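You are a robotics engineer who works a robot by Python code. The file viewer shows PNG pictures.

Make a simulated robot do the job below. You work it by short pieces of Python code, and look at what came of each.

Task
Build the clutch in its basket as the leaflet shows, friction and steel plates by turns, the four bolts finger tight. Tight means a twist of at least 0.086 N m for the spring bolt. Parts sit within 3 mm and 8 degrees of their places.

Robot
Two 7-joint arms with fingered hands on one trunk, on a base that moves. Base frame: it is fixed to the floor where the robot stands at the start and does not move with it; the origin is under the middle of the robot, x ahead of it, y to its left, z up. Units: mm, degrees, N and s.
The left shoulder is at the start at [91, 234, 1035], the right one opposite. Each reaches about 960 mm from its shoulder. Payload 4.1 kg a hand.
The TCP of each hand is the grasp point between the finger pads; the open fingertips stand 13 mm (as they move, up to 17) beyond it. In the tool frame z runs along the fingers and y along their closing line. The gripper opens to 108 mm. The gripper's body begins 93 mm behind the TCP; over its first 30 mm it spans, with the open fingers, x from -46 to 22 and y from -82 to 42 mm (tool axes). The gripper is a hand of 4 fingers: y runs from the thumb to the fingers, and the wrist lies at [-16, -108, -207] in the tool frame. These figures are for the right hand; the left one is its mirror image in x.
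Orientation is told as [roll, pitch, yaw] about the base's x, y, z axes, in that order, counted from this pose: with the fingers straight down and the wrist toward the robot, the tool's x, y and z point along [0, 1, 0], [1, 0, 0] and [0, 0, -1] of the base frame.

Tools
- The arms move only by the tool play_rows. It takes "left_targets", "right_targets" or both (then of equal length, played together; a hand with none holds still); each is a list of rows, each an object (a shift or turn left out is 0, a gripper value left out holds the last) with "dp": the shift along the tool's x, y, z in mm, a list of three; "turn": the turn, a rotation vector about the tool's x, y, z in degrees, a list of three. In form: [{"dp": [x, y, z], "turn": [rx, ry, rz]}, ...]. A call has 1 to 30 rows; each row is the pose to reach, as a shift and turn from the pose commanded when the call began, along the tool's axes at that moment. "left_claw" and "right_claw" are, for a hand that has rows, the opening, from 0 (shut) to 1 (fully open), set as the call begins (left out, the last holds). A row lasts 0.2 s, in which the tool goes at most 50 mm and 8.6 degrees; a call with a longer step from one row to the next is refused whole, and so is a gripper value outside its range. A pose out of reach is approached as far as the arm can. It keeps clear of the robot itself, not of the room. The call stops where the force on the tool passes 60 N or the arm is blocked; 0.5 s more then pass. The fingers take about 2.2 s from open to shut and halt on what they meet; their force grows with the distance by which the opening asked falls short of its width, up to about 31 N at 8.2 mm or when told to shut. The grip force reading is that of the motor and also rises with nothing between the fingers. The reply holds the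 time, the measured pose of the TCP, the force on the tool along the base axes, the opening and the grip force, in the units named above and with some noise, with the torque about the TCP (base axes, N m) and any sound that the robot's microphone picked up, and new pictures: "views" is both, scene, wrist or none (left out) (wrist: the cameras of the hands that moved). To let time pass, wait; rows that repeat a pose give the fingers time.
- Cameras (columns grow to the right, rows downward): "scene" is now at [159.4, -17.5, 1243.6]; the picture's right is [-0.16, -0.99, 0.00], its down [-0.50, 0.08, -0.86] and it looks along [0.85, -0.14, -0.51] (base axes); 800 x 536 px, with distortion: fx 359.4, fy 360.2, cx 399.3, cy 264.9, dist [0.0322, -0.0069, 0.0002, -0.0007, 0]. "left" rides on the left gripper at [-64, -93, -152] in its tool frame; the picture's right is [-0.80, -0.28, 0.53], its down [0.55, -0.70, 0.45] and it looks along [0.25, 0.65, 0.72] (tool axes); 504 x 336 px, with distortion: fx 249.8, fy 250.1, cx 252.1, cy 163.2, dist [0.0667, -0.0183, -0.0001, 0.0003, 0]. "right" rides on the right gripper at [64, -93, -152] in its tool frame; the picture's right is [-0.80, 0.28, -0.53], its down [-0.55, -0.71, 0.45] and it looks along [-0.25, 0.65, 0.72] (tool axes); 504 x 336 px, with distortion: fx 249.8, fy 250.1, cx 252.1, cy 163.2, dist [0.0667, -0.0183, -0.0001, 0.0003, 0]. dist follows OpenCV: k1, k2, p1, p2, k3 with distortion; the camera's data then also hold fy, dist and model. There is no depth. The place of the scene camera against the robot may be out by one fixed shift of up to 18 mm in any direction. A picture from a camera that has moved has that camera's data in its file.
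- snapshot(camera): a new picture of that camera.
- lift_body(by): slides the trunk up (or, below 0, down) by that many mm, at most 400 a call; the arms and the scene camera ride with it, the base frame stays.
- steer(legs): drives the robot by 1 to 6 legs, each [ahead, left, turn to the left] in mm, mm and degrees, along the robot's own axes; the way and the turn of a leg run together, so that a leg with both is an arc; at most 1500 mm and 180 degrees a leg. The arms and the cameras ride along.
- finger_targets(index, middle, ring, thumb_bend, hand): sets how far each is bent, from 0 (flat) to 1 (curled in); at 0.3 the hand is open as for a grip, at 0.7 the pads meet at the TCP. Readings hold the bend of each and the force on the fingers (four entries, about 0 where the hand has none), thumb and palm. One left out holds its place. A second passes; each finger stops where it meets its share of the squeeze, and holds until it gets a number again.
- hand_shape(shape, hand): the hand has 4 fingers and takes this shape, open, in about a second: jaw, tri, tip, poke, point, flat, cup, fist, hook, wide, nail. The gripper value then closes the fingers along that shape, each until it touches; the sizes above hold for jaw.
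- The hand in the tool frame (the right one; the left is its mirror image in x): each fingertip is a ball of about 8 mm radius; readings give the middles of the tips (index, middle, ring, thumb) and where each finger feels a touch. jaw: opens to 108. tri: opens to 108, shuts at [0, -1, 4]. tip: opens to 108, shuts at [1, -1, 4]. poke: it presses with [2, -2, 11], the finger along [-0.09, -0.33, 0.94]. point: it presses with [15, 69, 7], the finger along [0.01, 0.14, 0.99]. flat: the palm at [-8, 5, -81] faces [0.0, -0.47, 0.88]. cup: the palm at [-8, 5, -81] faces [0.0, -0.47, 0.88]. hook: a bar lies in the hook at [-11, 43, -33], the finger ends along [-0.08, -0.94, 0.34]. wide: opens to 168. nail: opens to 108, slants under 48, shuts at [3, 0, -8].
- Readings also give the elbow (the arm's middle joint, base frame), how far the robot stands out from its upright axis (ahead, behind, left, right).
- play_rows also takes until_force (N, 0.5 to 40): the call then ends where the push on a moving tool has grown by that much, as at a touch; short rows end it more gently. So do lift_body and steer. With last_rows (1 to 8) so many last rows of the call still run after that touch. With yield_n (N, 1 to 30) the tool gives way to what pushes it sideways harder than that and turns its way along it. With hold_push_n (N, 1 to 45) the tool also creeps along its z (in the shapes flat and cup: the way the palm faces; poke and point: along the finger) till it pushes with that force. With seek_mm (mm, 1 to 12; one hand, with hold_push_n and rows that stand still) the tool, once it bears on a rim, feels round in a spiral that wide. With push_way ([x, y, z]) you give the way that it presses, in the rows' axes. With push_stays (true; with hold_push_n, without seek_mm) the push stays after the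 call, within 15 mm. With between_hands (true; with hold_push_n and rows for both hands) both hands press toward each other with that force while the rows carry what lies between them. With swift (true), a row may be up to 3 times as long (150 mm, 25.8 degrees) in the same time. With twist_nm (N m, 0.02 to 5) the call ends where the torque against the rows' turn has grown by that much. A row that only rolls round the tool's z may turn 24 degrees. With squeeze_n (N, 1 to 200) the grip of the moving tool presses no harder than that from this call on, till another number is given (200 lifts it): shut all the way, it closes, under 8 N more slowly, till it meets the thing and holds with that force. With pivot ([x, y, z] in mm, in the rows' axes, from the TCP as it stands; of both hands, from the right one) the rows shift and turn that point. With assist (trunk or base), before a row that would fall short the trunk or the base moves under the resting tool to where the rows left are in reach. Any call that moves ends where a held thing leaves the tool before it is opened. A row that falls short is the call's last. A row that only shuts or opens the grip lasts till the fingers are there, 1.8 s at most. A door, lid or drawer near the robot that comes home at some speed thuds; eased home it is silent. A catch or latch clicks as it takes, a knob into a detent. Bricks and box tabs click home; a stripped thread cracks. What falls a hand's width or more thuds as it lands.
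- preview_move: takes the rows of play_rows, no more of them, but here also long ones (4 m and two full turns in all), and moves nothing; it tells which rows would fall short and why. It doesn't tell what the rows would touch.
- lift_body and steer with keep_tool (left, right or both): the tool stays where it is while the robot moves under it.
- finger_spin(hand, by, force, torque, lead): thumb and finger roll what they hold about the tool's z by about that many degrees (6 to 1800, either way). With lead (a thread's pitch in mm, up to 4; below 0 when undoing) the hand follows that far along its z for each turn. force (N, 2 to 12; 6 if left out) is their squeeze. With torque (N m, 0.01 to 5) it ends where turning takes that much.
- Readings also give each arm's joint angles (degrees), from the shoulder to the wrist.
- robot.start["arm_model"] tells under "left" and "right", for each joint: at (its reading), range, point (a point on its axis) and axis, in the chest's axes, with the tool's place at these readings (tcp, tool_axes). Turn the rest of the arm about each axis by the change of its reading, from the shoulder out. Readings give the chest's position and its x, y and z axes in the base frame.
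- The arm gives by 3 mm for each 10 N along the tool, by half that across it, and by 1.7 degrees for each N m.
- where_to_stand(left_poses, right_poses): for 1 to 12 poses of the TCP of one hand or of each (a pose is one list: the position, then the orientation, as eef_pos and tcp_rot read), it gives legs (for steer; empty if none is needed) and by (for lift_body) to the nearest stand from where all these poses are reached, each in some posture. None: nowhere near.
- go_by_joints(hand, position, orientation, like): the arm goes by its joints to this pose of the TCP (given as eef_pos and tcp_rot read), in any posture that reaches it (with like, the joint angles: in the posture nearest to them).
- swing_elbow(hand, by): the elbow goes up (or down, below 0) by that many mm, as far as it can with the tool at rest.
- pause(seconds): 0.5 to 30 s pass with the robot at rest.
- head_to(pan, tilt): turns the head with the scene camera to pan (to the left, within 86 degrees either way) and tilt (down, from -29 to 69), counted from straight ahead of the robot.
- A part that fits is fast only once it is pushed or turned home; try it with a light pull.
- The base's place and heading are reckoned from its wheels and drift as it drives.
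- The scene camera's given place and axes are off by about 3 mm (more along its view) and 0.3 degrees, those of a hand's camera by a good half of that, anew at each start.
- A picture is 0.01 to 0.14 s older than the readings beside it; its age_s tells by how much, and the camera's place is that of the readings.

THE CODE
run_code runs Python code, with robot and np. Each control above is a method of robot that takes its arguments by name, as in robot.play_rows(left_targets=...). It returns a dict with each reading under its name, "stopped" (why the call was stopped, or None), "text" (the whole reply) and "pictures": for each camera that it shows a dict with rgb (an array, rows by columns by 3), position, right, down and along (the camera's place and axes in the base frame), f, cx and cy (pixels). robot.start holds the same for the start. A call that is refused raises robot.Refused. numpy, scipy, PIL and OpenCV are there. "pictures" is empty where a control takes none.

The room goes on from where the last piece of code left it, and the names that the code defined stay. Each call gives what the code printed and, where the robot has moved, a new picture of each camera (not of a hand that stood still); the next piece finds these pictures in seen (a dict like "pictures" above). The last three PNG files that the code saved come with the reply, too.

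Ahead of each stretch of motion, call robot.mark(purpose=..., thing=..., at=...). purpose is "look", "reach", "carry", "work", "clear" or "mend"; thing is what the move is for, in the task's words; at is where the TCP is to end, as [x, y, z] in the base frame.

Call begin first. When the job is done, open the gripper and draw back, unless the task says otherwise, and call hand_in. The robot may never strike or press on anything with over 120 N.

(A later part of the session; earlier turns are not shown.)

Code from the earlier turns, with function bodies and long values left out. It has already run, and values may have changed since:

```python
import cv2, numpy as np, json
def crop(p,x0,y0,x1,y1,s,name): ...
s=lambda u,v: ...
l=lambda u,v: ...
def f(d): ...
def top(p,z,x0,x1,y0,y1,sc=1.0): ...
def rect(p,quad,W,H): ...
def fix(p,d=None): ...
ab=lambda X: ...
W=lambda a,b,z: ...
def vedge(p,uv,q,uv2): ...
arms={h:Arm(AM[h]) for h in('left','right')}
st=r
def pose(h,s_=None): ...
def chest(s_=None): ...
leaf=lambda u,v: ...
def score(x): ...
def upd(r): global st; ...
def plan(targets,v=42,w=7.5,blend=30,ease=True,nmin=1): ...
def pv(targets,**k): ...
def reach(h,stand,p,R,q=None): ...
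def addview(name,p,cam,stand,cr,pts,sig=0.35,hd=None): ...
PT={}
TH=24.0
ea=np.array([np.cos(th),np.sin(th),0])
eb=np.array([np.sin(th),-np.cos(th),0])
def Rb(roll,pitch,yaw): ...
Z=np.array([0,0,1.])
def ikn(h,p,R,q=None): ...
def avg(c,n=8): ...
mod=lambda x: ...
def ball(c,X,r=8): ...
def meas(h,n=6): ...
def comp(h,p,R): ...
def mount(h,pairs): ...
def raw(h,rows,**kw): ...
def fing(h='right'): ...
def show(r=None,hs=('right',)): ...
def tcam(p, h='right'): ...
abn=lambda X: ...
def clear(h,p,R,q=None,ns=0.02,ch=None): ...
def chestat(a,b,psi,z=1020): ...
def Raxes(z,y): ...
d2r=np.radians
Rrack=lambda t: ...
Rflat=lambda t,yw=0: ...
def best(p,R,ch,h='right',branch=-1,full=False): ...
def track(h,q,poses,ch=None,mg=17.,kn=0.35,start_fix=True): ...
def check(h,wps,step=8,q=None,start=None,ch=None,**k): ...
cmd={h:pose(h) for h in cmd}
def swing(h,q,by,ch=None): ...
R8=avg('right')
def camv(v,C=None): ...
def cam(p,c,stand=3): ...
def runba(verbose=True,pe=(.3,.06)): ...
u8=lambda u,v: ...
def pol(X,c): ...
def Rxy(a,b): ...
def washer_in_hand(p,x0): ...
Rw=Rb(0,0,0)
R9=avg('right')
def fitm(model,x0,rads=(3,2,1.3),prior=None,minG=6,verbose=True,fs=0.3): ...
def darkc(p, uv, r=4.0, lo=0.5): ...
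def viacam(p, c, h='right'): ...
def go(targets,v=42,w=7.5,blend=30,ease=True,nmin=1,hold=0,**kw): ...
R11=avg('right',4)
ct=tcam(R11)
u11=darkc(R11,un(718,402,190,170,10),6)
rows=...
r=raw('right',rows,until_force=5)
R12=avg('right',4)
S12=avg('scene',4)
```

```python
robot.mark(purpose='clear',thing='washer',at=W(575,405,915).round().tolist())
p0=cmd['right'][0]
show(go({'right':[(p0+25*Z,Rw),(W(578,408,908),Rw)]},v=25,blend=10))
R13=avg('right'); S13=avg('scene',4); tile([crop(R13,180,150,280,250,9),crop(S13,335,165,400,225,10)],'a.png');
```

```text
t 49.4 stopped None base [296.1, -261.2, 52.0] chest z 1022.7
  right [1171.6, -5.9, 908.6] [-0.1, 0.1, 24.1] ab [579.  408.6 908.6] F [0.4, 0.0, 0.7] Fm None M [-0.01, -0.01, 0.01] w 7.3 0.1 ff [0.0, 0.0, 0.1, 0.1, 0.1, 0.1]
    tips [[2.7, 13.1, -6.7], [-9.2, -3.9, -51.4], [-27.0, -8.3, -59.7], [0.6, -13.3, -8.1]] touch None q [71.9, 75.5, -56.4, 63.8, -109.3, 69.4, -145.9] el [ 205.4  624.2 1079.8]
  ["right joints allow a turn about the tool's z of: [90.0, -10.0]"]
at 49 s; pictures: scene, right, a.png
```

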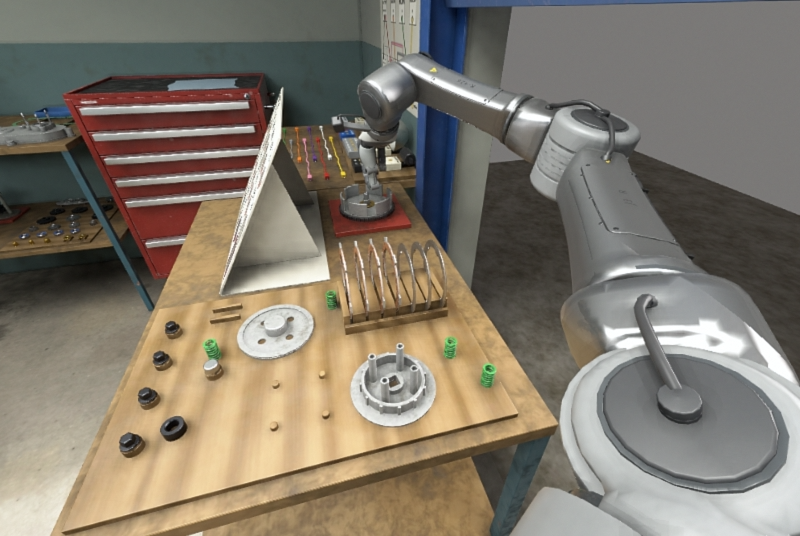

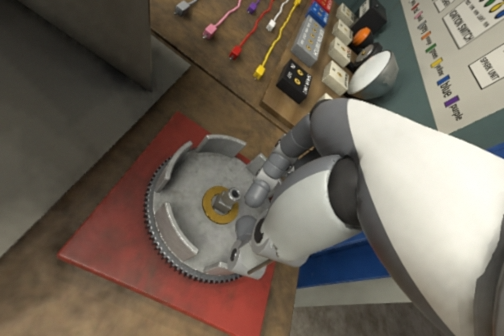

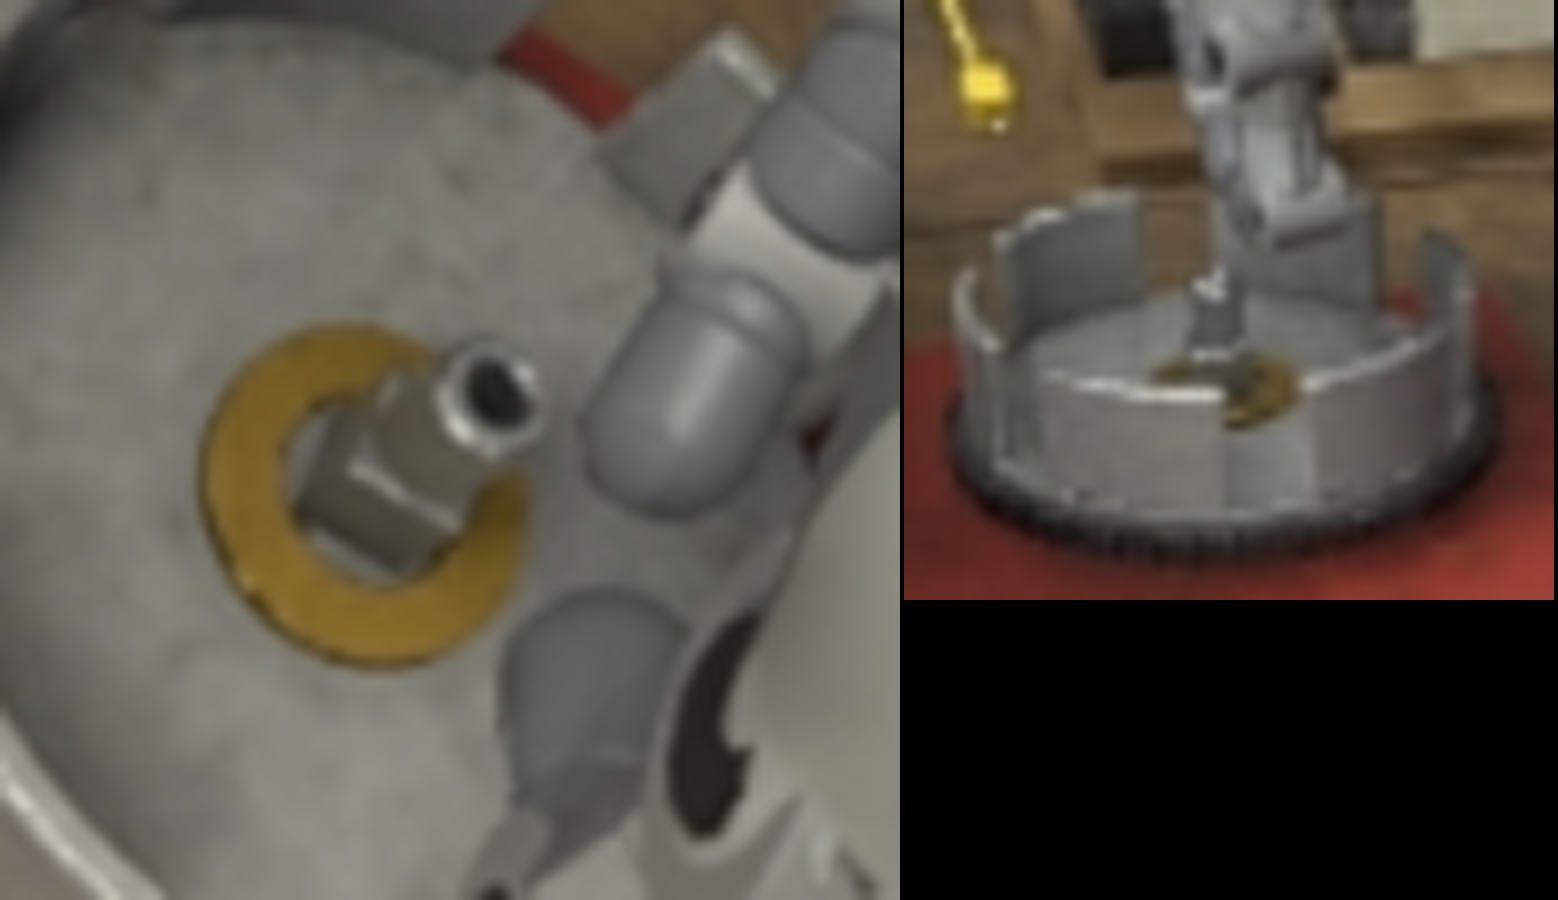

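```python
def tooled(p,reads,h='right'):
    pv_,Rv=viacam(p,None,h); pm=np.mean([pv_]+[np.array(x,float) for x in reads],0)
    q=dict(p); q['position']=np.array(p['position'])+pm-pv_; c=cam(q,h); c['tp']=pm; c['tR']=Rv; c['raw']=p; return c
def shot(h='right',n=6): return tooled(avg(h,n),[st[h+'_eef_pos']],h)
def mv(c,d):
    q=dict(c); q['position']=c['position']+d
    if 'tp' in c: q['tp']=c['tp']+d
    return q
def pmask(poly):
    m=np.zeros((336,504),np.uint8); cv2.fillPoly(m,[np.array(poly)],1); return m
HM=pmask([(504,150),(350,92),(312,96),(280,132),(243,180),(238,205),(228,236),(216,285),(222,312),(262,316),(282,292),(312,296),(365,240),(470,336),(504,336)])
HW=pmask([(504,150),(350,92),(312,96),(280,132),(243,180),(218,200),(220,240),(216,285),(222,312),(262,316),(282,292),(312,296),(365,240),(470,336),(504,336)])
V=[tooled(R8,[[1153.5,-11.1,930.4]]),tooled(R9,[[1198.1,13.5,877.3]]),tooled(R11,[[1194.8,13.5,864.2],[1194.8,12.3,862.7]]),tooled(R12,[[1188.2,29.5,866.3]]),tooled(R13,[[1171.6,-5.9,908.6]])]
MK=[HW,HW,HM,HM,HM]
def seg(A,B,n=20): return np.linspace(A,B,n)
def arcb(c,r,a0,a1,n): return circ(c,r,n,None,a0+TH,a1+TH)
lum=np.array([1,1,1.])/1.7
def bparts(x):
    c=np.r_[x[:2],x[2]];ri,ro,zr,ha,hb,ph=x[3],x[4],x[5],x[6],x[7],x[8];P=[]
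    for k in(0,1,2,3,5):
        a0,a1=ph+60*k+12,ph+60*k+48
        P.append(arcb(c,ro,a0,a1,10)); P.append(arcb(c,ri,a0,a1,10))
    cr=np.r_[x[:2],zr]
    P+=[seg(cr-ha*eb-hb*0.9*ea,cr-ha*eb+hb*0.9*ea),seg(cr-hb*ea-ha*0.9*eb,cr-hb*ea+ha*0.8*eb)]
    return P
def bmodel(x):
    out=[]
    for i,(c,m) in enumerate(zip(V,MK)):
        c=mv(c,x[10+3*i:13+3*i])
        out+=[(c,P,None,m) for P in bparts(x)]
        if i in(0,1,2,4): out.append((c,circ(np.r_[x[:2],x[9]],3.3,16),-lum))
    return out
x0=np.r_[1195.5,14,880.5,59,62,834,86.5,86.5,0.5,880.5,np.zeros(15)]
tile([overlay(V[i],bparts(x0)+[circ(np.r_[x0[:2],x0[9]],3.3,16)],box=(130,120,320,336),s=4) for i in(2,4)],'a.png')
```

```text
at 49 s; pictures: a.png
```

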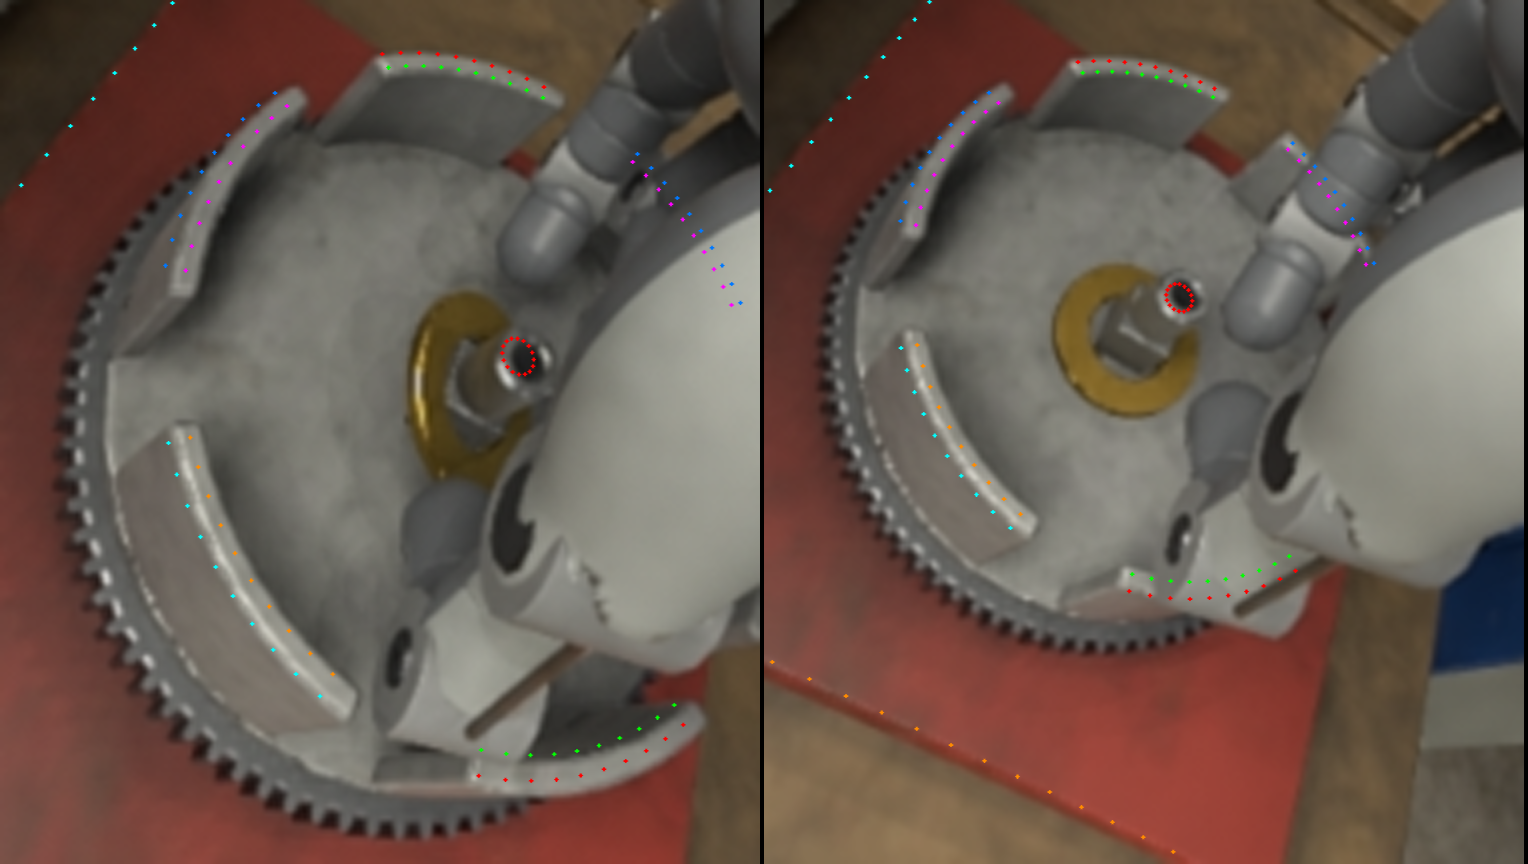

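```python
x0[1]=13.2; x0[3]=59.3; x0[4]=62.2
xb=fitm(bmodel,x0,prior=np.r_[3,3,3,2,2,3,3,3,.01,3,np.full(15,.6)],rads=(1.6,1.3,1.1),minG=5)
print(ab(xb[:3]))
tile([overlay(mv(V[i],xb[10+3*i:13+3*i]),bparts(xb)+[circ(np.r_[xb[:2],xb[9]],3.3,16)],box=(130,120,320,336),s=4) for i in(2,4)],'a.png')
c=mv(V[4],xb[22:25]); xx=fitm(lambda y:[(c,circ(np.r_[y[:3]],19.2,40,None,60,300))],np.r_[xb[:2],850],prior=[.4,.4,5],rads=(3,2,1.2))
for z in (865,867): print([ab(onz(c,*un(*q,180,150,9),z))[:2] for q in[(352,465),(398,372),(462,528)]])
```

```text
fit [1193.85, 13.2, 883.52, 57.59, 61.41, 832.5, 87.21, 85.71, 0.5, 883.51, 0.04, -0.61, -0.12, 0.07, -0.1, 0.45, 0.3, 0.38, -0.46, 0.09, 0.74, 0.32, -0.43, -0.41, -0.38] sd [0.8, 0.3, 1.0, 0.38, 0.4, 1.44, 0.54, 0.58, 0.01, 1.01, 0.33, 0.3, 0.42, 0.29, 0.28, 0.33, 0.29, 0.28, 0.33, 0.28, 0.3, 0.34, 0.3, 0.3, 0.38] n [10, 10, 10, 10, 10, 10, 0, 0, 2, 2, 18, 18, 16, 10, 10, 10, 10, 9, 10, 10, 7, 0, 0, 20, 1, 15, 10, 10, 10, 9, 9, 10, 10, 7, 0, 0, 20, 1, 14, 6, 5, 10, 10, 6, 5, 10, 10, 0, 0, 20, 3, 10, 10, 10, 10, 10, 10, 0, 0, 1, 0, 20, 18, 16] med 0.23
[607.  400.2 883.5]
fit [1193.85, 13.15, 854.88] sd [0.36, 0.13, 0.71] n [40] med 0.1
[array([603.1, 394.8]), array([615.5, 395.1]), array([603.6, 408.4])]
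[array([601.9, 394.3]), array([614.2, 394.6]), array([602.4, 407.7])]
at 49 s; pictures: a.png
```

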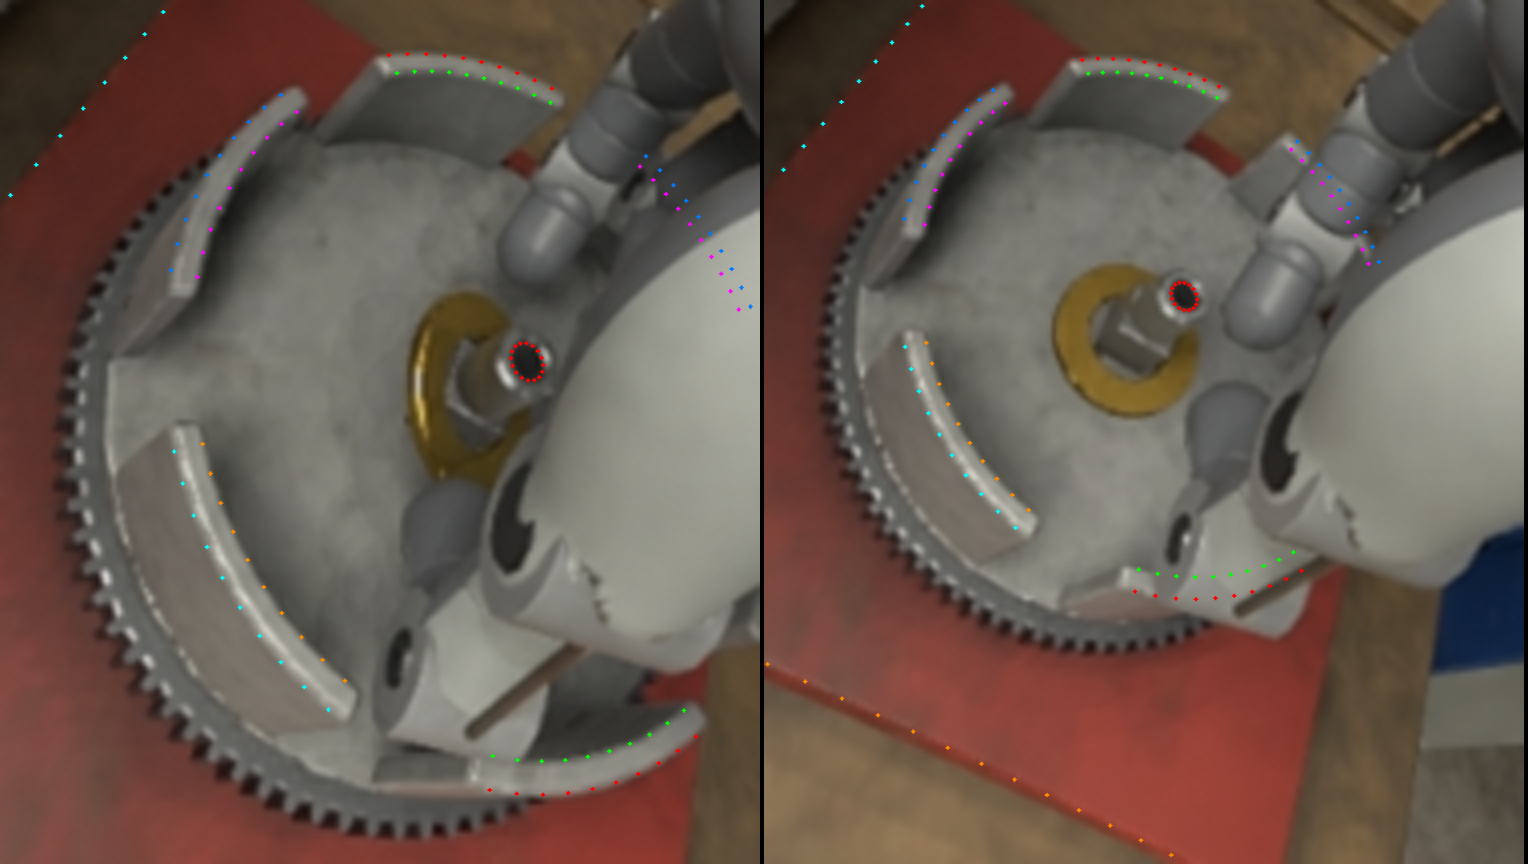

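```python
def jline(h,q0,q1,ch=None,n=25,verbose=True):
    s_=arms[h];c,Rc=ch or chest();hb,hr=handballs(h);t=np.linspace(0,1,7)[:,None];worst={};T=[]
    hb=np.r_[hb,[[0,55,0],[0,-55,0],[0,0,5]]];hr=np.r_[hr,15,15,15]
    for u in np.linspace(0,1,n):
        p,R,ps,_=s_.fk(np.array(q0)*(1-u)+np.array(q1)*u);p=Rc@p+c;R=Rc@R;ps=ps@Rc.T+c;T.append(p)
        P=np.r_[hb@R.T+p,ps[1]+t*(ps[3]-ps[1]),ps[3]+t*(ps[5]-ps[3])]; rr=np.r_[hr,[60]*6,72,72,[50]*6]
        for k,v in obst(abn(P)).items(): worst[k]=min(worst.get(k,999),int((v-rr).min()))
        worst['head']=min(worst.get('head',999),int((np.hypot(*(P[:len(hb)]-c)[:,:2].T)-hr).min()))
    T=np.array(T);d=T[-1]-T[0];s=np.clip((T-T[0])@d/(d@d+1e-9),0,1);dev=np.linalg.norm(T-T[0]-s[:,None]*d,axis=1).max()
    print('dev',int(dev),'sink',int(min(T[0,2],T[-1,2])-T[:,2].min()),worst,'mid',ab(T[n//2]))
HUB=np.mean([PT[k] for k in('P1','P2','P3','P4')],0); print(ab(HUB))
for z,yw in[(872,146.6),(940,146.6),(960,120)]:
    Q,el,jm,cl=best(np.r_[HUB[:2],z],Rb(0,0,yw),chest(),full=True); print(z,yw)
    for i in range(0,len(Q)//2+1,3): print('  ',Q[i],el[i],int(jm[i]),int(cl[i]))
```

```text
[103.6 345.2 879. ]
872 146.6
   [ 135.8   85.9 -144.   121.2  153.9  -62.4 -100.2] [ 115.1  660.7 1251.9] 3 -59
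   [ 126.9   90.  -132.   121.6  149.1  -65.2  -94.8] [ 120.1  678.4 1223.6] 14 -39
   [ 117.3   92.5 -120.   122.   145.9  -67.5  -90.9] [ 123.8  689.6 1201.2] 18 -19
   [ 107.3   93.9 -108.   122.2  143.8  -69.6  -87.9] [ 126.8  697.4 1182.3] 20 -1
   [ 97.3  94.6 -96.  122.4 142.1 -71.5 -85.3] [ 129.5  703.3 1165.2] 21 15
   [ 87.1  94.7 -84.  122.4 140.6 -73.4 -83. ] [ 132.   708.  1148.7] 23 31
   [ 77.   94.3 -72.  122.3 139.2 -75.4 -80.7] [ 134.6  711.9 1131.5] 24 47
   [ 67.   93.1 -60.  122.1 137.7 -77.7 -78.2] [ 137.4  715.  1112.3] 26 65
   [ 57.2  91.  -48.  121.7 135.7 -80.5 -75.4] [ 140.7  717.2 1089.2] 28 86
   [ 48.   87.6 -36.  121.3 133.1 -84.3 -72. ] [ 144.8  717.5 1059.1] 30 80
   [ 39.7  81.8 -24.  120.9 129.5 -89.8 -67.5] [ 150.   713.  1016.6] 25 69
   [ 33.4  72.1 -12.  120.6 124.5 -98.7 -61.3] [155.8 695.2 954.1] 16 54
   [  30.5   56.7    0.   120.4  118.3 -112.9  -53. ] [158.6 644.9 869.6] 2 14
   [  32.    36.6   12.   120.5  112.6 -132.2  -43. ] [151.2 546.2 790.1] -17 -58
   [  37.3   17.    24.   120.8  111.1 -152.4  -31.1] [132.1 423.9 756.4] -37 -131
940 146.6
   [ 146.9   88.7 -144.   118.7  156.9  -72.6  -94.5] [  87.5  679.6 1264.4] 3 -56
   [ 137.8   92.4 -132.   119.2  153.3  -74.9  -89.8] [  96.5  692.2 1238.2] 10 -36
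   [ 128.1   94.6 -120.   119.5  150.9  -76.7  -86.4] [ 103.2  699.8 1218. ] 13 -21
   [ 118.1   95.9 -108.   119.8  149.3  -78.3  -83.7] [ 108.7  704.9 1201.3] 14 -8
   [107.9  96.5 -96.  119.9 148.1 -79.7 -81.3] [ 113.7  708.6 1186.3] 15 2
   [ 97.6  96.6 -84.  120.  147.1 -81.2 -79.1] [ 118.4  711.3 1171.8] 16 13
   [ 87.4  96.2 -72.  119.8 146.1 -82.7 -76.9] [ 123.2  713.4 1156.9] 17 24
   [ 77.3  95.1 -60.  119.6 144.9 -84.5 -74.5] [ 128.6  714.7 1140.3] 19 37
   [ 67.5  93.3 -48.  119.3 143.3 -86.7 -71.8] [ 134.9  715.1 1120.3] 20 51
   [ 58.1  90.2 -36.  118.9 141.2 -89.6 -68.3] [ 143.1  713.5 1094.3] 22 71
   [ 49.7  84.9 -24.  118.5 138.1 -93.9 -63.5] [ 154.3  707.2 1057.5] 21 90
   [  43.3   76.   -12.   118.1  133.7 -101.1  -56.6] [ 169.5  688.2 1002.4] 13 99
   [  40.3   61.3    0.   117.9  128.1 -113.1  -46.5] [186.3 638.  925.6] 1 53
   [  41.8   41.7   12.   118.   123.7 -130.2  -33.1] [193.4 539.7 850.3] -15 -52
   [  47.3   22.    24.   118.3  125.4 -148.3  -15.5] [181.2 416.1 816.8] -33 -88
960 120
   [ 155.4  101.7 -144.   123.6  146.5  -66.4  -62.7] [  58.3  739.5 1212.1] 3 -17
   [ 145.   103.4 -132.   124.1  145.1  -67.7  -60.6] [  63.   742.8 1199.5] 15 -8
   [ 134.2  104.3 -120.   124.5  144.4  -68.6  -59.1] [  66.4  744.7 1190.7] 19 -1
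   [ 123.4  104.9 -108.   124.8  144.1  -69.4  -58. ] [  69.1  746.  1183.8] 19 3
   [112.5 105.1 -96.  125.  144.  -70.1 -57. ] [  71.4  747.1 1177.8] 19 8
   [101.5 105.2 -84.  125.  144.  -70.7 -56. ] [  73.7  747.9 1172.1] 20 12
   [ 90.6 105.  -72.  124.9 144.  -71.4 -55.1] [  75.9  748.6 1166.2] 20 16
   [ 79.7 104.6 -60.  124.6 143.8 -72.2 -54.1] [  78.5  749.3 1159.7] 20 20
   [ 68.9 103.8 -48.  124.3 143.3 -73.1 -52.8] [  81.7  750.  1151.6] 20 24
   [ 58.3 102.4 -36.  123.8 142.5 -74.5 -51.2] [  86.3  750.5 1140.5] 21 30
   [ 48.3  99.9 -24.  123.3 140.7 -76.6 -48.7] [  93.7  750.4 1123. ] 23 39
   [ 39.7  94.6 -12.  122.8 137.1 -80.7 -44.3] [ 107.9  747.3 1090.1] 26 55
   [ 35.   82.3   0.  122.6 130.1 -90.5 -35.6] [ 137.4  726.5 1020.1] 24 88
   [  37.4   59.7   12.   122.7  120.7 -110.4  -22.4] [178.7 643.  911.9] 4 64
   [  45.    35.    24.   123.1  115.2 -134.8   -8.4] [197.2 498.2 843. ] -19 -61
at 49 s; pictures: none, as the robot has not moved
```

```python
def fkw(h,q):
    c,Rc=chest(); p,R,ps,_=arms[h].fk(q); return Rc@p+c,Rc@R
pH=np.r_[HUB[:2],945]; RH=Rb(0,0,146.6)
Q,el,jm,cl=best(pH,RH,chest(),full=True); qH=Q[np.argmin(np.abs(Q[:,2]+40))]; print(qH)
for q6,q7 in[(60,-140),(45,-140),(30,-140),(45,-110)]:
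    qA=[62,98,-42,123,-92,q6,q7]; pA,RA=fkw('right',qA); print('A',ab(pA),rpyof(RA))
    q=check('right',[(W(500,404,965),Rb(0,0,5)),(W(340,390,980),Rb(0,0,25)),(pA,RA)],step=0)
    jline('right',q,qH)
```

```text
[ 61.9  91.5 -40.  118.8 142.5 -88.9 -69.2]
A [260.  306.6 964.6] [ 4.4 -6.1 62.6]
worst {'leaf': 60, 'rack': 50, 'door': 18, 'post': 125, 'bench': 121} err 0.0 end q [  67.5   99.4  -48.   123.2  -90.8   58.7 -140.3] el [ 104.8  737.  1138.1]
dev 372 sink 1 {'leaf': 15, 'rack': -29, 'door': 0, 'post': 251, 'bench': 83, 'head': 417} mid [ 378.   250.9 1315.3]
A [ 261.9  258.6 1001.2] [ 11.3 -18.3  66.9]
worst {'leaf': 55, 'rack': 67, 'door': 17, 'post': 125, 'bench': 120} err 0.0 end q [  66.1   99.2  -46.3  123.1  -90.8   44.1 -140.3] el [ 105.7  737.  1135.9]
dev 337 sink 2 {'leaf': 32, 'rack': -31, 'door': 1, 'post': 243, 'bench': 82, 'head': 414} mid [ 401.4  268.7 1311.3]
A [ 255.9  220.4 1047.5] [ 17.7 -30.9  69.9]
worst {'leaf': 52, 'rack': 67, 'door': 14, 'post': 125, 'bench': 120} err 0.0 end q [  64.9   99.   -45.   123.1  -90.7   29.4 -140.5] el [ 106.4  737.  1134. ]
dev 312 sink 2 {'leaf': 43, 'rack': -33, 'door': 1, 'post': 232, 'bench': 81, 'head': 410} mid [ 422.6  289.2 1306.4]
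A [ 256.4  243.2 1015.1] [34.9 -8.8 44.3]
worst {'leaf': 54, 'rack': 67, 'door': 16, 'post': 125, 'bench': 120} err 0.0 end q [  66.2   99.2  -46.4  123.1  -90.8   44.  -110.3] el [ 105.6  737.  1136.1]
dev 327 sink 2 {'leaf': 31, 'rack': -31, 'door': 1, 'post': 237, 'bench': 82, 'head': 442} mid [ 409.4  274.5 1306.7]
at 49 s; pictures: none, as the robot has not moved
```

```python
for q4,q6,qB in[(130,35,[95,-35,-50]),(130,25,[95,-25,-50]),(130,35,[110,-35,-60]),(134,35,[100,-35,-55])]:
    qA=[60,97,-40,q4,-88,q6,-130]; pA,RA=fkw('right',qA); print('A',ab(pA),rpyof(RA))
    WP=[(W(500,404,965),Rb(0,0,5)),(W(340,390,980),Rb(0,0,20)),(pA,RA)]
    q=check('right',WP,step=0)
    qB=np.r_[q[:4],qB]; pB_,RB=fkw('right',qB); print('B',ab(pB_),rpyof(RB)); jline('right',q,qB)
    check('right',[(pH,RH)],step=0,q=qB,start=(pB_,RB))
```

```text
A [ 182.3  213.4 1014.4] [ 27.3 -19.9  67.6]
worst {'leaf': 60, 'rack': 67, 'door': 15, 'post': 125, 'bench': 120} err 0.0 end q [  65.2   98.6  -45.7  130.2  -86.5   33.5 -130.6] el [ 108.3  735.7 1133. ]
B [ 357.4  269.5 1049. ] [-54.5   2.5 140.5]
dev 261 sink 0 {'leaf': 2, 'rack': 83, 'door': 3, 'post': 333, 'bench': 155, 'head': 372} mid [ 229.6  198.4 1289.2]
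worst {'leaf': 46, 'rack': 61, 'door': 12, 'post': 348, 'bench': 151} err 0.0 end q [ 68.4  95.4 -40.8 137.2 147.6 -76.  -57.8] el [ 123.4  722.5 1132. ]
A [ 175.   193.  1048.4] [ 33.1 -27.8  68.4]
worst {'leaf': 60, 'rack': 67, 'door': 13, 'post': 125, 'bench': 120} err 0.0 end q [  64.8   98.6  -45.3  130.2  -86.3   23.5 -130.9] el [ 108.5  735.7 1132.4]
B [ 353.   244.6 1080.8] [-60.7  -4.9 143.5]
dev 225 sink 0 {'leaf': -3, 'rack': 114, 'door': 4, 'post': 335, 'bench': 179, 'head': 368} mid [ 229.6  198.5 1289.2]
worst {'leaf': 53, 'rack': 63, 'door': 8, 'post': 348, 'bench': 151} err 0.0 end q [ 68.1  95.3 -40.4 137.2 147.6 -76.1 -57.7] el [ 123.7  722.5 1131.3]
A [ 182.3  213.4 1014.4] [ 27.3 -19.9  67.6]
worst {'leaf': 60, 'rack': 67, 'door': 15, 'post': 125, 'bench': 120} err 0.0 end q [  65.2   98.6  -45.7  130.2  -86.5   33.5 -130.6] el [ 108.3  735.7 1133. ]
B [ 326.3  259.4 1024.2] [-49.1  -0.9 146.8]
dev 271 sink 0 {'leaf': -8, 'rack': 66, 'door': 3, 'post': 325, 'bench': 155, 'head': 372} mid [ 239.6  200.4 1290.6]
worst {'leaf': 67, 'rack': 58, 'door': 21, 'post': 346, 'bench': 151} err 0.0 end q [ 69.3  95.6 -41.9 137.2 147.7 -75.8 -58.1] el [ 122.8  722.5 1133.8]
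A [ 148.6  212.9 1001.4] [ 26.1 -18.9  71.7]
worst {'leaf': 60, 'rack': 67, 'door': 16, 'post': 125, 'bench': 120} err 0.0 end q [  64.9   98.6  -45.3  134.2  -86.5   33.5 -130.7] el [ 108.3  735.9 1132.7]
B [ 317.8  253.9 1029. ] [-52.9   3.8 147.2]
dev 265 sink 0 {'leaf': 3, 'rack': 73, 'door': 8, 'post': 353, 'bench': 143, 'head': 346} mid [ 196.7  188.5 1276.6]
worst {'leaf': 73, 'rack': 61, 'door': 20, 'post': 369, 'bench': 151} err 0.0 end q [ 68.   95.3 -40.3 137.2 147.6 -76.1 -57.7] el [ 123.7  722.5 1131.2]
at 49 s; pictures: none, as the robot has not moved
```

```python
def arm4(w,q3):
    c,Rc=chest(); s_=arms['right']; q=np.array([70,80,q3,125.])
    for k in range(30):
        t,R4,ps,ax=fk4(s_,q[None]); e=Rc.T@(w-c)-t[0]; J=np.stack([np.cross(ax[i,0],t[0]-ps[i,0]) for i in(0,1,3)],-1); q[[0,1,3]]+=np.degrees(np.linalg.solve(J,e*min(1,80/np.linalg.norm(e+1e-9))))
    return q
for wz in[(140,330,1090),(150,360,1110),(170,350,1090)]:
  for q6,qB in[(25,[95,-25,-50]),(18,[85,-18,-50])]:
    qA=np.r_[arm4(W(*wz),-55),-88,q6,-130]; pA,RA=fkw('right',qA); print('==',wz,'A',ab(pA),rpyof(RA))
    WP=[(W(500,404,965),Rb(0,0,5)),(W(330,380,980),Rb(0,0,25)),(pA,RA)]
    q=check('right',WP,step=0)
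    qB=np.r_[q[:4],qB]; pB_,RB=fkw('right',qB); print('B',ab(pB_),rpyof(RB)); jline('right',q,qB)
    check('right',[(pH,RH)],step=0,q=qB,start=(pB_,RB))
```

```text
== (140, 330, 1090) A [ 105.1  122.6 1000.1] [ 39.2 -20.6  79.7]
worst {'leaf': 60, 'rack': 66, 'door': 17, 'post': 125, 'bench': 121} err 0.0 end q [  64.7   79.   -46.7  129.4  -88.6   29.7 -129.7] el [ 190.7  657.2 1067.8]
B [ 283.1  115.6 1025. ] [-55.4 -14.  158.5]
dev 237 sink 0 {'leaf': 50, 'rack': 62, 'door': 85, 'post': 370, 'bench': 140, 'head': 346} mid [ 176.5  115.6 1251.7]
worst {'leaf': 60, 'rack': 59, 'door': 45, 'post': 372, 'bench': 151} err 0.0 end q [ 67.   95.1 -39.1 137.2 147.5 -76.4 -57.4] el [ 124.4  722.6 1129.1]
== (140, 330, 1090) A [ 100.2  112.5 1025.9] [ 43.8 -26.2  79.1]
worst {'leaf': 60, 'rack': 66, 'door': 16, 'post': 125, 'bench': 121} err 0.0 end q [  64.6   79.   -46.5  129.4  -88.7   22.8 -129.7] el [ 190.8  657.1 1067.3]
B [ 294.8  106.  1069.4] [-67.9 -12.4 161.4]
dev 203 sink 0 {'leaf': 52, 'rack': 72, 'door': 86, 'post': 371, 'bench': 157, 'head': 349} mid [ 167.2  116.3 1251.1]
worst {'leaf': 65, 'rack': 64, 'door': 39, 'post': 374, 'bench': 151} err 0.0 end q [ 67.7  95.2 -39.9 137.2 147.5 -76.2 -57.6] el [ 123.9  722.5 1130.5]
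== (150, 360, 1110) A [ 146.4  151.1 1016.9] [ 35.4 -22.7  74.3]
worst {'leaf': 60, 'rack': 66, 'door': 17, 'post': 125, 'bench': 121} err 0.0 end q [  64.8   86.7  -45.4  128.8  -88.3   29.4 -130. ] el [ 162.3  691.6 1094.3]
B [ 323.2  166.1 1053.5] [-58.1 -10.6 152.1]
dev 236 sink 0 {'leaf': 3, 'rack': 88, 'door': 52, 'post': 362, 'bench': 155, 'head': 364} mid [ 202.2  149.1 1272. ]
worst {'leaf': 35, 'rack': 61, 'door': 36, 'post': 363, 'bench': 151} err 0.0 end q [ 67.2  95.2 -39.4 137.2 147.5 -76.3 -57.5] el [ 124.2  722.6 1129.6]
== (150, 360, 1110) A [ 141.   140.2 1042.3] [ 39.8 -28.3  74.1]
worst {'leaf': 60, 'rack': 66, 'door': 15, 'post': 125, 'bench': 121} err 0.0 end q [  64.6   86.7  -45.2  128.8  -88.3   22.5 -130. ] el [ 162.4  691.5 1093.9]
B [ 332.9  157.2 1098.3] [-70.4  -8.9 154.9]
dev 202 sink 0 {'leaf': 31, 'rack': 99, 'door': 52, 'post': 364, 'bench': 167, 'head': 362} mid [ 193.2  148.7 1270.5]
worst {'leaf': 38, 'rack': 65, 'door': 24, 'post': 365, 'bench': 151} err 0.0 end q [ 67.8  95.3 -40.1 137.2 147.6 -76.2 -57.6] el [ 123.8  722.5 1130.7]
== (170, 350, 1090) A [164.6 141.3 996.4] [ 38.7 -19.7  71.7]
worst {'leaf': 60, 'rack': 65, 'door': 18, 'post': 125, 'bench': 120} err 0.0 end q [  62.5   83.8  -46.9  125.6  -88.5   29.1 -129.9] el [ 172.5  682.1 1077. ]
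B [ 342.5  161.2 1018.3] [-54.1 -12.9 149.8]
dev 236 sink 0 {'leaf': -14, 'rack': 60, 'door': 73, 'post': 346, 'bench': 137, 'head': 388} mid [ 239.8  139.4 1245.4]
worst {'leaf': 16, 'rack': 54, 'door': 44, 'post': 347, 'bench': 151} err 0.0 end q [ 67.   95.1 -39.2 137.2 147.5 -76.3 -57.4] el [ 124.4  722.6 1129.2]
== (170, 350, 1090) A [ 161.3  130.2 1022.1] [ 43.2 -25.2  71.1]
worst {'leaf': 58, 'rack': 66, 'door': 17, 'post': 125, 'bench': 120} err 0.0 end q [  62.2   83.7  -46.5  125.6  -88.6   22.3 -129.9] el [ 172.7  682.  1076. ]
B [ 355.7  152.  1062.6] [-66.6 -11.5 152.8]
dev 202 sink 0 {'leaf': 9, 'rack': 71, 'door': 74, 'post': 347, 'bench': 158, 'head': 387} mid [ 230.3  138.9 1245.2]
worst {'leaf': 11, 'rack': 61, 'door': 35, 'post': 348, 'bench': 151} err 0.0 end q [ 67.6  95.2 -39.9 137.2 147.5 -76.2 -57.6] el [ 123.9  722.5 1130.4]
at 49 s; pictures: none, as the robot has not moved
```

```python
s_=arms['right']
for i in range(6):
    a1,a2=s_.A[i],s_.A[i+1]; n=np.cross(a1,a2); d=s_.P[i+1]-s_.P[i]; t=np.linalg.solve(np.c_[a1,-a2,n],d); print(i+1,i+2,'foot on i',round(t[0],1),'foot on i+1',round(t[1],1),'gap',round(t[2]*np.linalg.norm(n),1))
def armballs(ps,ax):
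    w5=ps[5]-ax[5]*((ps[5]-ps[4])@ax[5]); t=np.linspace(0,1,6)[:,None]
    return np.r_[ps[1]+t*(ps[3]-ps[1]),ps[3]+t*(ps[4]-ps[3]),ps[4]+t*(w5-ps[4]),[w5,ps[5]]],np.r_[[58]*5,64,64,[52]*5,[42]*6,45,56]
def clr(h,q,ch=None):
    c,Rc=ch or chest();p,R,ps,ax=arms[h].fk(q);p=Rc@p+c;R=Rc@R;ps=ps@Rc.T+c;ax=ax@Rc.T;hb,hr=handballs(h);B,br=armballs(ps,ax)
    return {k:int((v-np.r_[hr,br]).min()) for k,v in obst(abn(np.r_[hb@R.T+p,B])).items()},ps
def check(h,wps,step=8,q=None,start=None,ch=None,**k):
    out=track(h,st[h+'_joint angles'] if q is None else q,[start or cmd[h]]+wps,ch,**k);worst={};me=0;mj=0
    for i,(p,R,q,ps,e) in enumerate(out):
        d,ps=clr(h,q,ch);me=max(me,e)
        if i: mj=max(mj,np.abs(q-out[i-1][2]).max())
        for kk in d: worst[kk]=min(worst.get(kk,999),d[kk])
        if step and(i%step==0 or i==len(out)-1): print(i,ab(p),q,round(e),'el',ab(ps[3]),{k:v for k,v in d.items() if v<50})
    print('worst',worst,'err',round(me,1),'dq',round(mj,1),'end q',q,'el',ab(ps[3])); return q
def family(h,p,R,seed,ch=None):
    c,Rc=ch or chest();s_=arms[h];pt,Rt=Rc.T@(p-c),Rc.T@R;rg=s_.rg;s_.rg=rg+[-25,25]
    try:
        q0,e,_=s_.ik(pt,Rt,seed,it=60,ns=0.0)
        if e>1: return []
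        out=[q0]
        for sg in(1,-1):
            q=q0.copy();n0=None
            for k in range(45):
                t,Rq,ps,ax=s_.fk(q);J=np.r_[np.cross(ax,t-ps).T,200*ax.T];n=np.linalg.svd(J)[2][-1];n*=np.sign(n@n0) if n0 is not None else sg;n0=n;q=q+6*n
                for j in range(2):
                    t,Rq,ps,ax=s_.fk(q);J=np.r_[np.cross(ax,t-ps).T,200*ax.T];q=q+np.degrees(np.linalg.pinv(J,1e-3)@np.r_[pt-t,200*Rot.from_matrix(Rt@Rq.T).as_rotvec()])
                if (q<s_.rg[:,0]).any() or (q>s_.rg[:,1]).any(): break
                out.append(q.copy())
        return out
    finally: s_.rg=rg
def best(p,R,branch,ch=None,h='right'):
    b=(-99,None,None)
    for q7 in(-110,0,110):
        fam=family(h,p,R,[65,90,-50,100,-95*branch,60*branch,q7],ch)
        for q in fam:
            if q[5]*branch<0 or q[3]<0: continue
            rg=arms[h].rg;mg=np.minimum(q-rg[:,0],rg[:,1]-q);mg[3]=min((144-q[3])*2.5,(q[3]-15)*.8)
            if mg.min()<b[0]: continue
            d,ps=clr(h,q,ch);sc=min(mg.min(),min(d['door'],d['leaf']+10,d['post'])/1.5+5)
            if sc>b[0]: b=(int(sc),q,{k:v for k,v in d.items() if v<50})
        if b[0]>0: break
    return b
BKc=W(608.7,401,0)
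RrackL=lambda t:Raxes(np.sin(d2r(t))*ea-np.cos(d2r(t))*Z,eb)
K3=[('bask%d'%y,BKc+875*Z,Rb(0,0,y)) for y in(-45,-20,0,20,45)]+[('farbolt',W(629,381,905),Rb(0,0,0)),('over',W(330,400,975),Rb(0,0,15)),('flat',W(555,401,878),Rflat(8)),('flathi',W(440,401,990),Rflat(20)),('rackF',W(240,311,938),Rrack(30)),('rackS',W(245,455,930),Rrack(30)),('rackLF',W(240,311,938),RrackL(30)),('rackLS',W(245,455,930),RrackL(30))]+[('hub%d'%y,np.r_[HUB[:2],872],Rb(0,0,y)) for y in(-33.4,56.6,146.6)]+[('sD%d'%y,W(81,468,850),Rb(0,0,y)) for y in(60,100,140)]+[('nut',W(109,86,838),Rb(0,0,45))]
for n,p,R in K3: print('%-8s'%n,*best(p,R,1),'|',*best(p,R,-1))
```

```text
1 2 foot on i 70.3 foot on i+1 0.0 gap 21.7
2 3 foot on i -0.0 foot on i+1 -114.9 gap -0.1
3 4 foot on i 268.1 foot on i+1 0.0 gap -31.5
4 5 foot on i 0.1 foot on i+1 -105.6 gap -31.5
5 6 foot on i 224.5 foot on i+1 -65.1 gap -0.0
6 7 foot on i -0.0 foot on i+1 -55.0 gap 0.0
bask-45  24 [  77.5   58.8  -56.2   45.6 -132.9   89.8 -108.3] {'leaf': 22} | 26 [  99.7   60.7 -117.5   69.    82.4  -71.8  102.9] {'leaf': 22}
bask-20  31 [  68.5   63.8  -44.    54.9 -130.6   80.3 -130.4] {'leaf': 39} | 37 [ 88.6  70.3 -97.1  77.3  69.1 -65.6  82.2] {'leaf': 39}
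bask0    24 [  93.3   71.5 -105.5   54.   -82.4   48.7 -147.7] {'door': 34} | 50 [ 79.9  73.9 -83.1  78.7  69.3 -58.7  59.5] {}
bask20   7 [  54.1   43.7   21.2   55.8 -155.2   87.4  164.5] {'rack': -14, 'bench': 24} | 48 [ 81.2  75.5 -84.6  75.8  83.8 -48.8  31.9] {}
bask45   22 [  92.4   69.7 -124.2   44.5  -18.2   46.3  129.1] {'door': 49} | 38 [ 81.7  72.6 -81.3  62.6 110.2 -51.2 -13.6] {}
farbolt  19 [  94.6   66.7 -104.8   45.   -78.7   52.  -152.9] {'leaf': 35, 'door': 43} | 35 [ 67.1  62.  -48.   68.2  55.3 -75.5  46.5] {'leaf': 35}
over     26 [  40.2   90.   -10.4  112.  -102.5   88.4 -135.4] {'door': 32} | 24 [ 34.2  88.6  -9.1 134.1  73.4 -90.9  65.2] {}
flat     42 [  80.3   81.7  -84.1   91.7 -121.2   57.1   69.8] {'rack': 17, 'bench': 2} | 54 [ 74.9  82.9 -89.6 110.1  42.7 -60.3 -87.4] {'rack': -22, 'bench': 2}
flathi   27 [  71.    87.9  -50.5  104.  -105.2   87.1   60.9] {'rack': 22, 'door': 38} | 31 [ 82.1  92.2 -71.5 126.8  72.5 -81.7 -95.9] {'rack': 22, 'door': 40}
rackF    16 [  32.6   56.9   11.3  128.8 -104.7   98.2  154.6] {'rack': 23} | -14 [ 154.9  101.2 -160.   150.    53.6  -33.8   17.2] {'rack': 23, 'door': 7}
rackS    18 [ 109.5  128.8 -110.4  127.5  -68.2   42.5  119.1] {'rack': 19} | -7 [ 37.5 138.1 -44.5 147.  122.2 -13.5 -49. ] {'rack': 19, 'door': -19}
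rackLF   20 [ 131.4   55.9 -126.2  118.6  -80.2   94.8   16.1] {'rack': 18} | 8 [ 144.5   48.1 -137.1  140.5  107.1  -79.3 -146.6] {'rack': 18}
rackLS   -1 [103.2  88.3 -93.1 132.7 -99.4 116.9   5.5] {'rack': 9, 'door': -9} | -23 [ 154.4   67.8 -162.3  153.4   85.   -80.7 -150.2] {'rack': 9, 'door': -43}
hub-33   -2 [ 149.6   44.7 -145.5  145.2  -88.3   57.9  -20.7] {} | -53 [ 163.6   22.8 -171.6  165.5   57.2  -30.  -167.3] {}
hub56    -4 [  19.   108.    -9.2  146.   -93.3   48.8 -143.2] {'rack': 47, 'door': 45} | -38 [  2.6 140.6 -28.7 159.2   6.3 -14.9 106.7] {'rack': 47, 'door': -64}
hub146   46 [ 69.4  93.7 -73.8 125.5 -46.6  68.6  96.7] {'rack': 32} | 7 [  28.3   58.2    6.1  140.9  128.5 -104.5  -34.8] {'rack': 32}
sD60     -2 [ 116.8  148.7 -120.9  145.1  -82.3   57.3  164.1] {} | -48 [ 35.8 147.9 -85.  163.6  31.   -0.2  47.3] {'door': -23}
sD100    15 [  84.4  132.  -108.2  137.4  -49.5   49.5  104.9] {} | -12 [ 28.2 139.2 -42.6 149.2 163.4 -32.9 -81.2] {'door': -26}
sD140    28 [  98.3  118.5 -117.2  130.2  -48.4   70.4   79.7] {'rack': 42} | 1 [ 26.1 124.6 -30.5 143.4 152.3 -59.2 -93.2] {'rack': 42, 'door': -2}
nut      44 [ 114.2   46.9 -101.1  126.1 -115.5   59.7  -82.5] {'bench': 44} | 5 [ 136.    37.  -141.9  141.6   26.8  -40.1  144.6] {'bench': 44}
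at 49 s; pictures: none, as the robot has not moved
```

```python
K4=[k for k in K3 if k[0] in('bask0','bask45','farbolt','over','flat','flathi','rackF','rackS','hub146','sD100','sD140','nut')]+[('rackFup',W(240,311,1010),Rrack(30)),('rackF60',W(225,311,915),Rrack(60))]
print([k[0] for k in K4])
for stand in[(-400,286,28),(-420,286,28),(-350,286,12),(-400,200,25),(-360,220,10)]:
    ch=chestat(*stand,1022); print(stand,[best(p,R,-1,ch)[0] for n,p,R in K4])
print('now',[best(p,R,1)[0] for n,p,R in K4])
```

```text
['bask0', 'bask45', 'farbolt', 'over', 'flat', 'flathi', 'rackF', 'rackS', 'hub146', 'sD100', 'sD140', 'nut', 'rackFup', 'rackF60']
(-400, 286, 28) [23, -99, -99, 39, 59, 35, 17, 22, 30, 13, 25, 21, 26, -1]
(-420, 286, 28) [-99, -99, -99, 40, 57, 36, 26, 28, 30, 19, 28, 26, 34, 5]
(-350, 286, 12) [18, -99, -99, 37, 57, 33, 20, 20, 33, 4, 27, 35, 28, 2]
(-400, 200, 25) [15, -99, -99, 42, 59, 38, 22, 23, 26, 19, 26, 5, 32, 11]
(-360, 220, 10) [-99, -99, -99, 40, 57, 36, 24, 36, 29, 22, 28, 23, 32, 9]
now [24, 22, 19, 26, 42, 27, 16, 18, 46, 15, 28, 44, 13, -16]
at 49 s; pictures: none, as the robot has not moved
```

```python
def jline(h,q0,q1,ch=None,n=31):
    s_=arms[h];c,Rc=ch or chest();worst={};T=[]
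    for u in np.linspace(0,1,n):
        q=np.array(q0)*(1-u)+np.array(q1)*u;p,R=fkw(h,q);T.append(p)
        d,ps=clr(h,q,ch); tips=np.array([[0,60,0],[0,-60,0],[0,0,5.],[-28,60,0]])@R.T+p
        for k,v in obst(abn(tips)).items(): d[k]=min(d[k],int(v.min()-12))
        for k,v in d.items(): worst[k]=min(worst.get(k,999),v)
    T=np.array(T);d=T[-1]-T[0];s=np.clip((T-T[0])@d/(d@d+1e-9),0,1);dev=np.linalg.norm(T-T[0]-s[:,None]*d,axis=1).max()
    print('dev',int(dev),'sink',int(min(T[0,2],T[-1,2])-T[:,2].min()),worst,'mid',ab(T[n//2]))
def fam(p,R,seed,step=3):
    F=family('right',p,R,seed); F=sorted(F,key=lambda q:q[2])
    for q in F[::step]:
        d,ps=clr('right',q); print('  ',q,'el',ab(ps[3]),{k:v for k,v in d.items() if v<50})
    return F
pH=np.r_[HUB[:2],935]
F=fam(pH,RH,[69,94,-74,125,-47,69,97])
qH=min(F,key=lambda q:abs(q[2]+50))
for A in[(W(230,340,990),Rb(0,0,25)),(W(200,320,985),Rb(0,0,25)),(W(260,370,990),Rb(0,0,15))]:
    WP=[(W(490,404,968),Rb(0,0,5)),(W(340,395,975),Rb(0,0,15)),A]
    q=check('right',WP,step=0); jline('right',q,qH)
print('on to the basket')
qq=check('right',[(np.r_[HUB[:2],872],RH)],step=0,q=qH,start=(pH,RH))
qq=check('right',[(np.r_[HUB[:2],960],RH),(W(150,370,1012),Rb(0,0,125)),(W(350,401,1012),Rb(0,0,75)),(W(540,401,985),Rb(0,0,50)),(BKc+945*Z,Rb(0,0,45)),(BKc+895*Z,Rb(0,0,45))],step=6,q=qq,start=(np.r_[HUB[:2],872],RH))
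```

```text
[ 154.9   82.8 -170.   126.5  -20.7   58.6   69. ] el [  75.8  662.9 1293.2] {'door': -74}
   [ 147.8   88.6 -158.8  125.7  -26.9   61.5   76.8] el [  87.7  683.2 1260. ] {'door': -51}
   [ 138.5   92.5 -146.1  125.3  -31.2   64.1   82.6] el [  97.   695.8 1232.4] {'door': -29}
   [ 127.9   94.9 -132.8  125.2  -34.    66.3   86.9] el [ 104.2  703.6 1210.5] {'door': -10}
   [ 116.8   96.2 -119.4  125.1  -36.    68.3   90.1] el [ 110.1  708.6 1192.3] {'door': 4}
   [ 105.5   96.8 -105.9  125.   -37.4   70.    92.9] el [ 115.4  712.1 1176. ] {'door': 18}
   [ 94.   96.8 -92.4 124.8 -38.6  71.7  95.5] el [ 120.5  714.6 1160.1] {'door': 31}
   [ 82.7  96.1 -78.9 124.4 -39.9  73.6  98.2] el [ 125.8  716.3 1143.3] {'door': 44}
   [ 71.6  94.6 -65.4 123.9 -41.3  75.9 101.2] el [ 131.9  717.1 1123.9] {}
   [ 61.1  91.9 -52.  123.2 -43.3  78.8 104.8] el [ 139.5  716.2 1099.3] {}
   [ 51.9  87.5 -39.1 122.3 -46.1  83.  109.6] el [ 149.3  711.7 1066.4] {}
   [ 44.9  80.7 -27.2 121.4 -49.8  88.9 115.6] el [ 161.5  699.8 1022.8] {}
   [ 40.9  71.8 -17.1 120.6 -53.8  96.6 122.5] el [174.1 676.  971.6] {}
   [ 39.4  61.6  -8.7 120.  -57.6 105.5 129.7] el [184.2 638.6 920.1] {'rack': 40}
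   [ 39.7  50.9  -1.4 119.7 -60.6 115.2 136.9] el [189.8 588.8 874.7] {'rack': 0, 'bench': 9}
   [ 41.3  40.    5.3 119.5 -62.7 125.2 144.3] el [189.9 529.4 839.8] {'rack': -44, 'bench': -54}
   [ 43.9  29.4  11.6 119.6 -63.4 135.1 152.3] el [184.5 464.1 818.1] {'rack': -71, 'bench': -75}
worst {'leaf': 62, 'rack': 68, 'door': -5, 'post': 124, 'bench': 125} err 0.0 dq 2.4 end q [  76.1   98.4  -46.2  126.5  -91.2   80.  -125.5] el [ 109.   728.7 1151. ]
dev 52 sink 3 {'leaf': 114, 'rack': -22, 'door': -5, 'post': 374, 'bench': 67} mid [185.7 292.1 966.6]
worst {'leaf': 62, 'rack': 68, 'door': -4, 'post': 124, 'bench': 125} err 0.0 dq 2.4 end q [  78.9   94.   -45.6  130.9  -92.3   84.6 -117.7] el [ 130.3  709.5 1148.8]
dev 44 sink 3 {'leaf': 124, 'rack': -13, 'door': -4, 'post': 374, 'bench': 66} mid [167.3 287.4 962.8]
worst {'leaf': 62, 'rack': 69, 'door': -7, 'post': 124, 'bench': 125} err 0.0 dq 2.4 end q [  75.   100.8  -47.3  123.5  -93.9   82.2 -121.7] el [  97.   737.7 1153.3]
dev 55 sink 4 {'leaf': 119, 'rack': -30, 'door': -7, 'post': 356, 'bench': 64} mid [204.  306.6 962.4]
on to the basket
worst {'leaf': 148, 'rack': 32, 'door': 82, 'post': 374, 'bench': 78} err 0.0 dq 1.1 end q [ 54.9  90.6 -55.4 124.6 -49.5  73.  101.3] el [ 141.1  718.8 1078.1]
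0 [103.6 345.2 884. ] [ 56.   91.  -54.8 124.4 -48.3  74.1 101.9] 0 el [ 140.5  718.7 1082.6] {'rack': 41}
6 [106.6 346.8 955.7] [ 62.9  92.8 -51.1 122.1 -41.4  80.3 106.4] 0 el [ 136.5  717.3 1106.9] {}
12 [134.3 361.6 994.4] [ 64.2  99.  -49.7 118.  -38.1  79.7 111.6] 0 el [ 107.2  737.5 1130.3] {'door': 34}
18 [ 173.6  373.7 1012. ] [ 64.3 102.5 -50.1 112.8 -38.4  77.9 116.9] 0 el [  89.4  748.1 1141.1] {'door': 21}
24 [ 226.3  381.8 1012. ] [ 64.  102.8 -51.6 106.4 -41.5  75.1 122.6] 0 el [  88.   749.2 1140.9] {'door': 17}
30 [ 279.1  390.  1012. ] [ 64.6 101.8 -52.8  99.9 -45.8  72.4 130.1] 0 el [  93.5  746.1 1138. ] {'door': 14}
36 [ 332.   398.2 1012. ] [ 66.1  99.7 -54.1  93.3 -51.6  70.2 138.9] 0 el [ 104.3  738.9 1133.5] {'door': 9}
42 [ 401.   401.  1004.8] [ 68.9  94.  -56.1  82.7 -58.7  69.8 145.3] 0 el [ 133.4  716.4 1121.2] {'door': 13}
48 [472.3 401.  994.6] [ 72.4  86.7 -58.6  69.6 -64.8  69.8 148.5] 0 el [ 166.5  682.2 1109.5] {'door': 23}
54 [542.7 401.  980.9] [ 76.1  78.4 -61.4  53.8 -69.6  69.4 149.2] 0 el [ 198.6  636.4 1099.9] {'door': 35}
60 [601.9 401.  941.7] [ 76.9  68.9 -63.   35.9 -70.4  67.6 143.2] 0 el [ 226.2  582.4 1079.5] {'post': 45}
64 [608.7 401.  895. ] [ 72.5  67.5 -62.5  35.8 -69.4  63.6 142. ] 0 el [ 228.2  582.3 1055.8] {'post': 41}
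worst {'leaf': 96, 'rack': 41, 'door': 8, 'post': 40, 'bench': 90} err 0.0 dq 3.3 end q [ 72.5  67.5 -62.5  35.8 -69.4  63.6 142. ] el [ 228.2  582.3 1055.8]
at 49 s; pictures: none, as the robot has not moved
```

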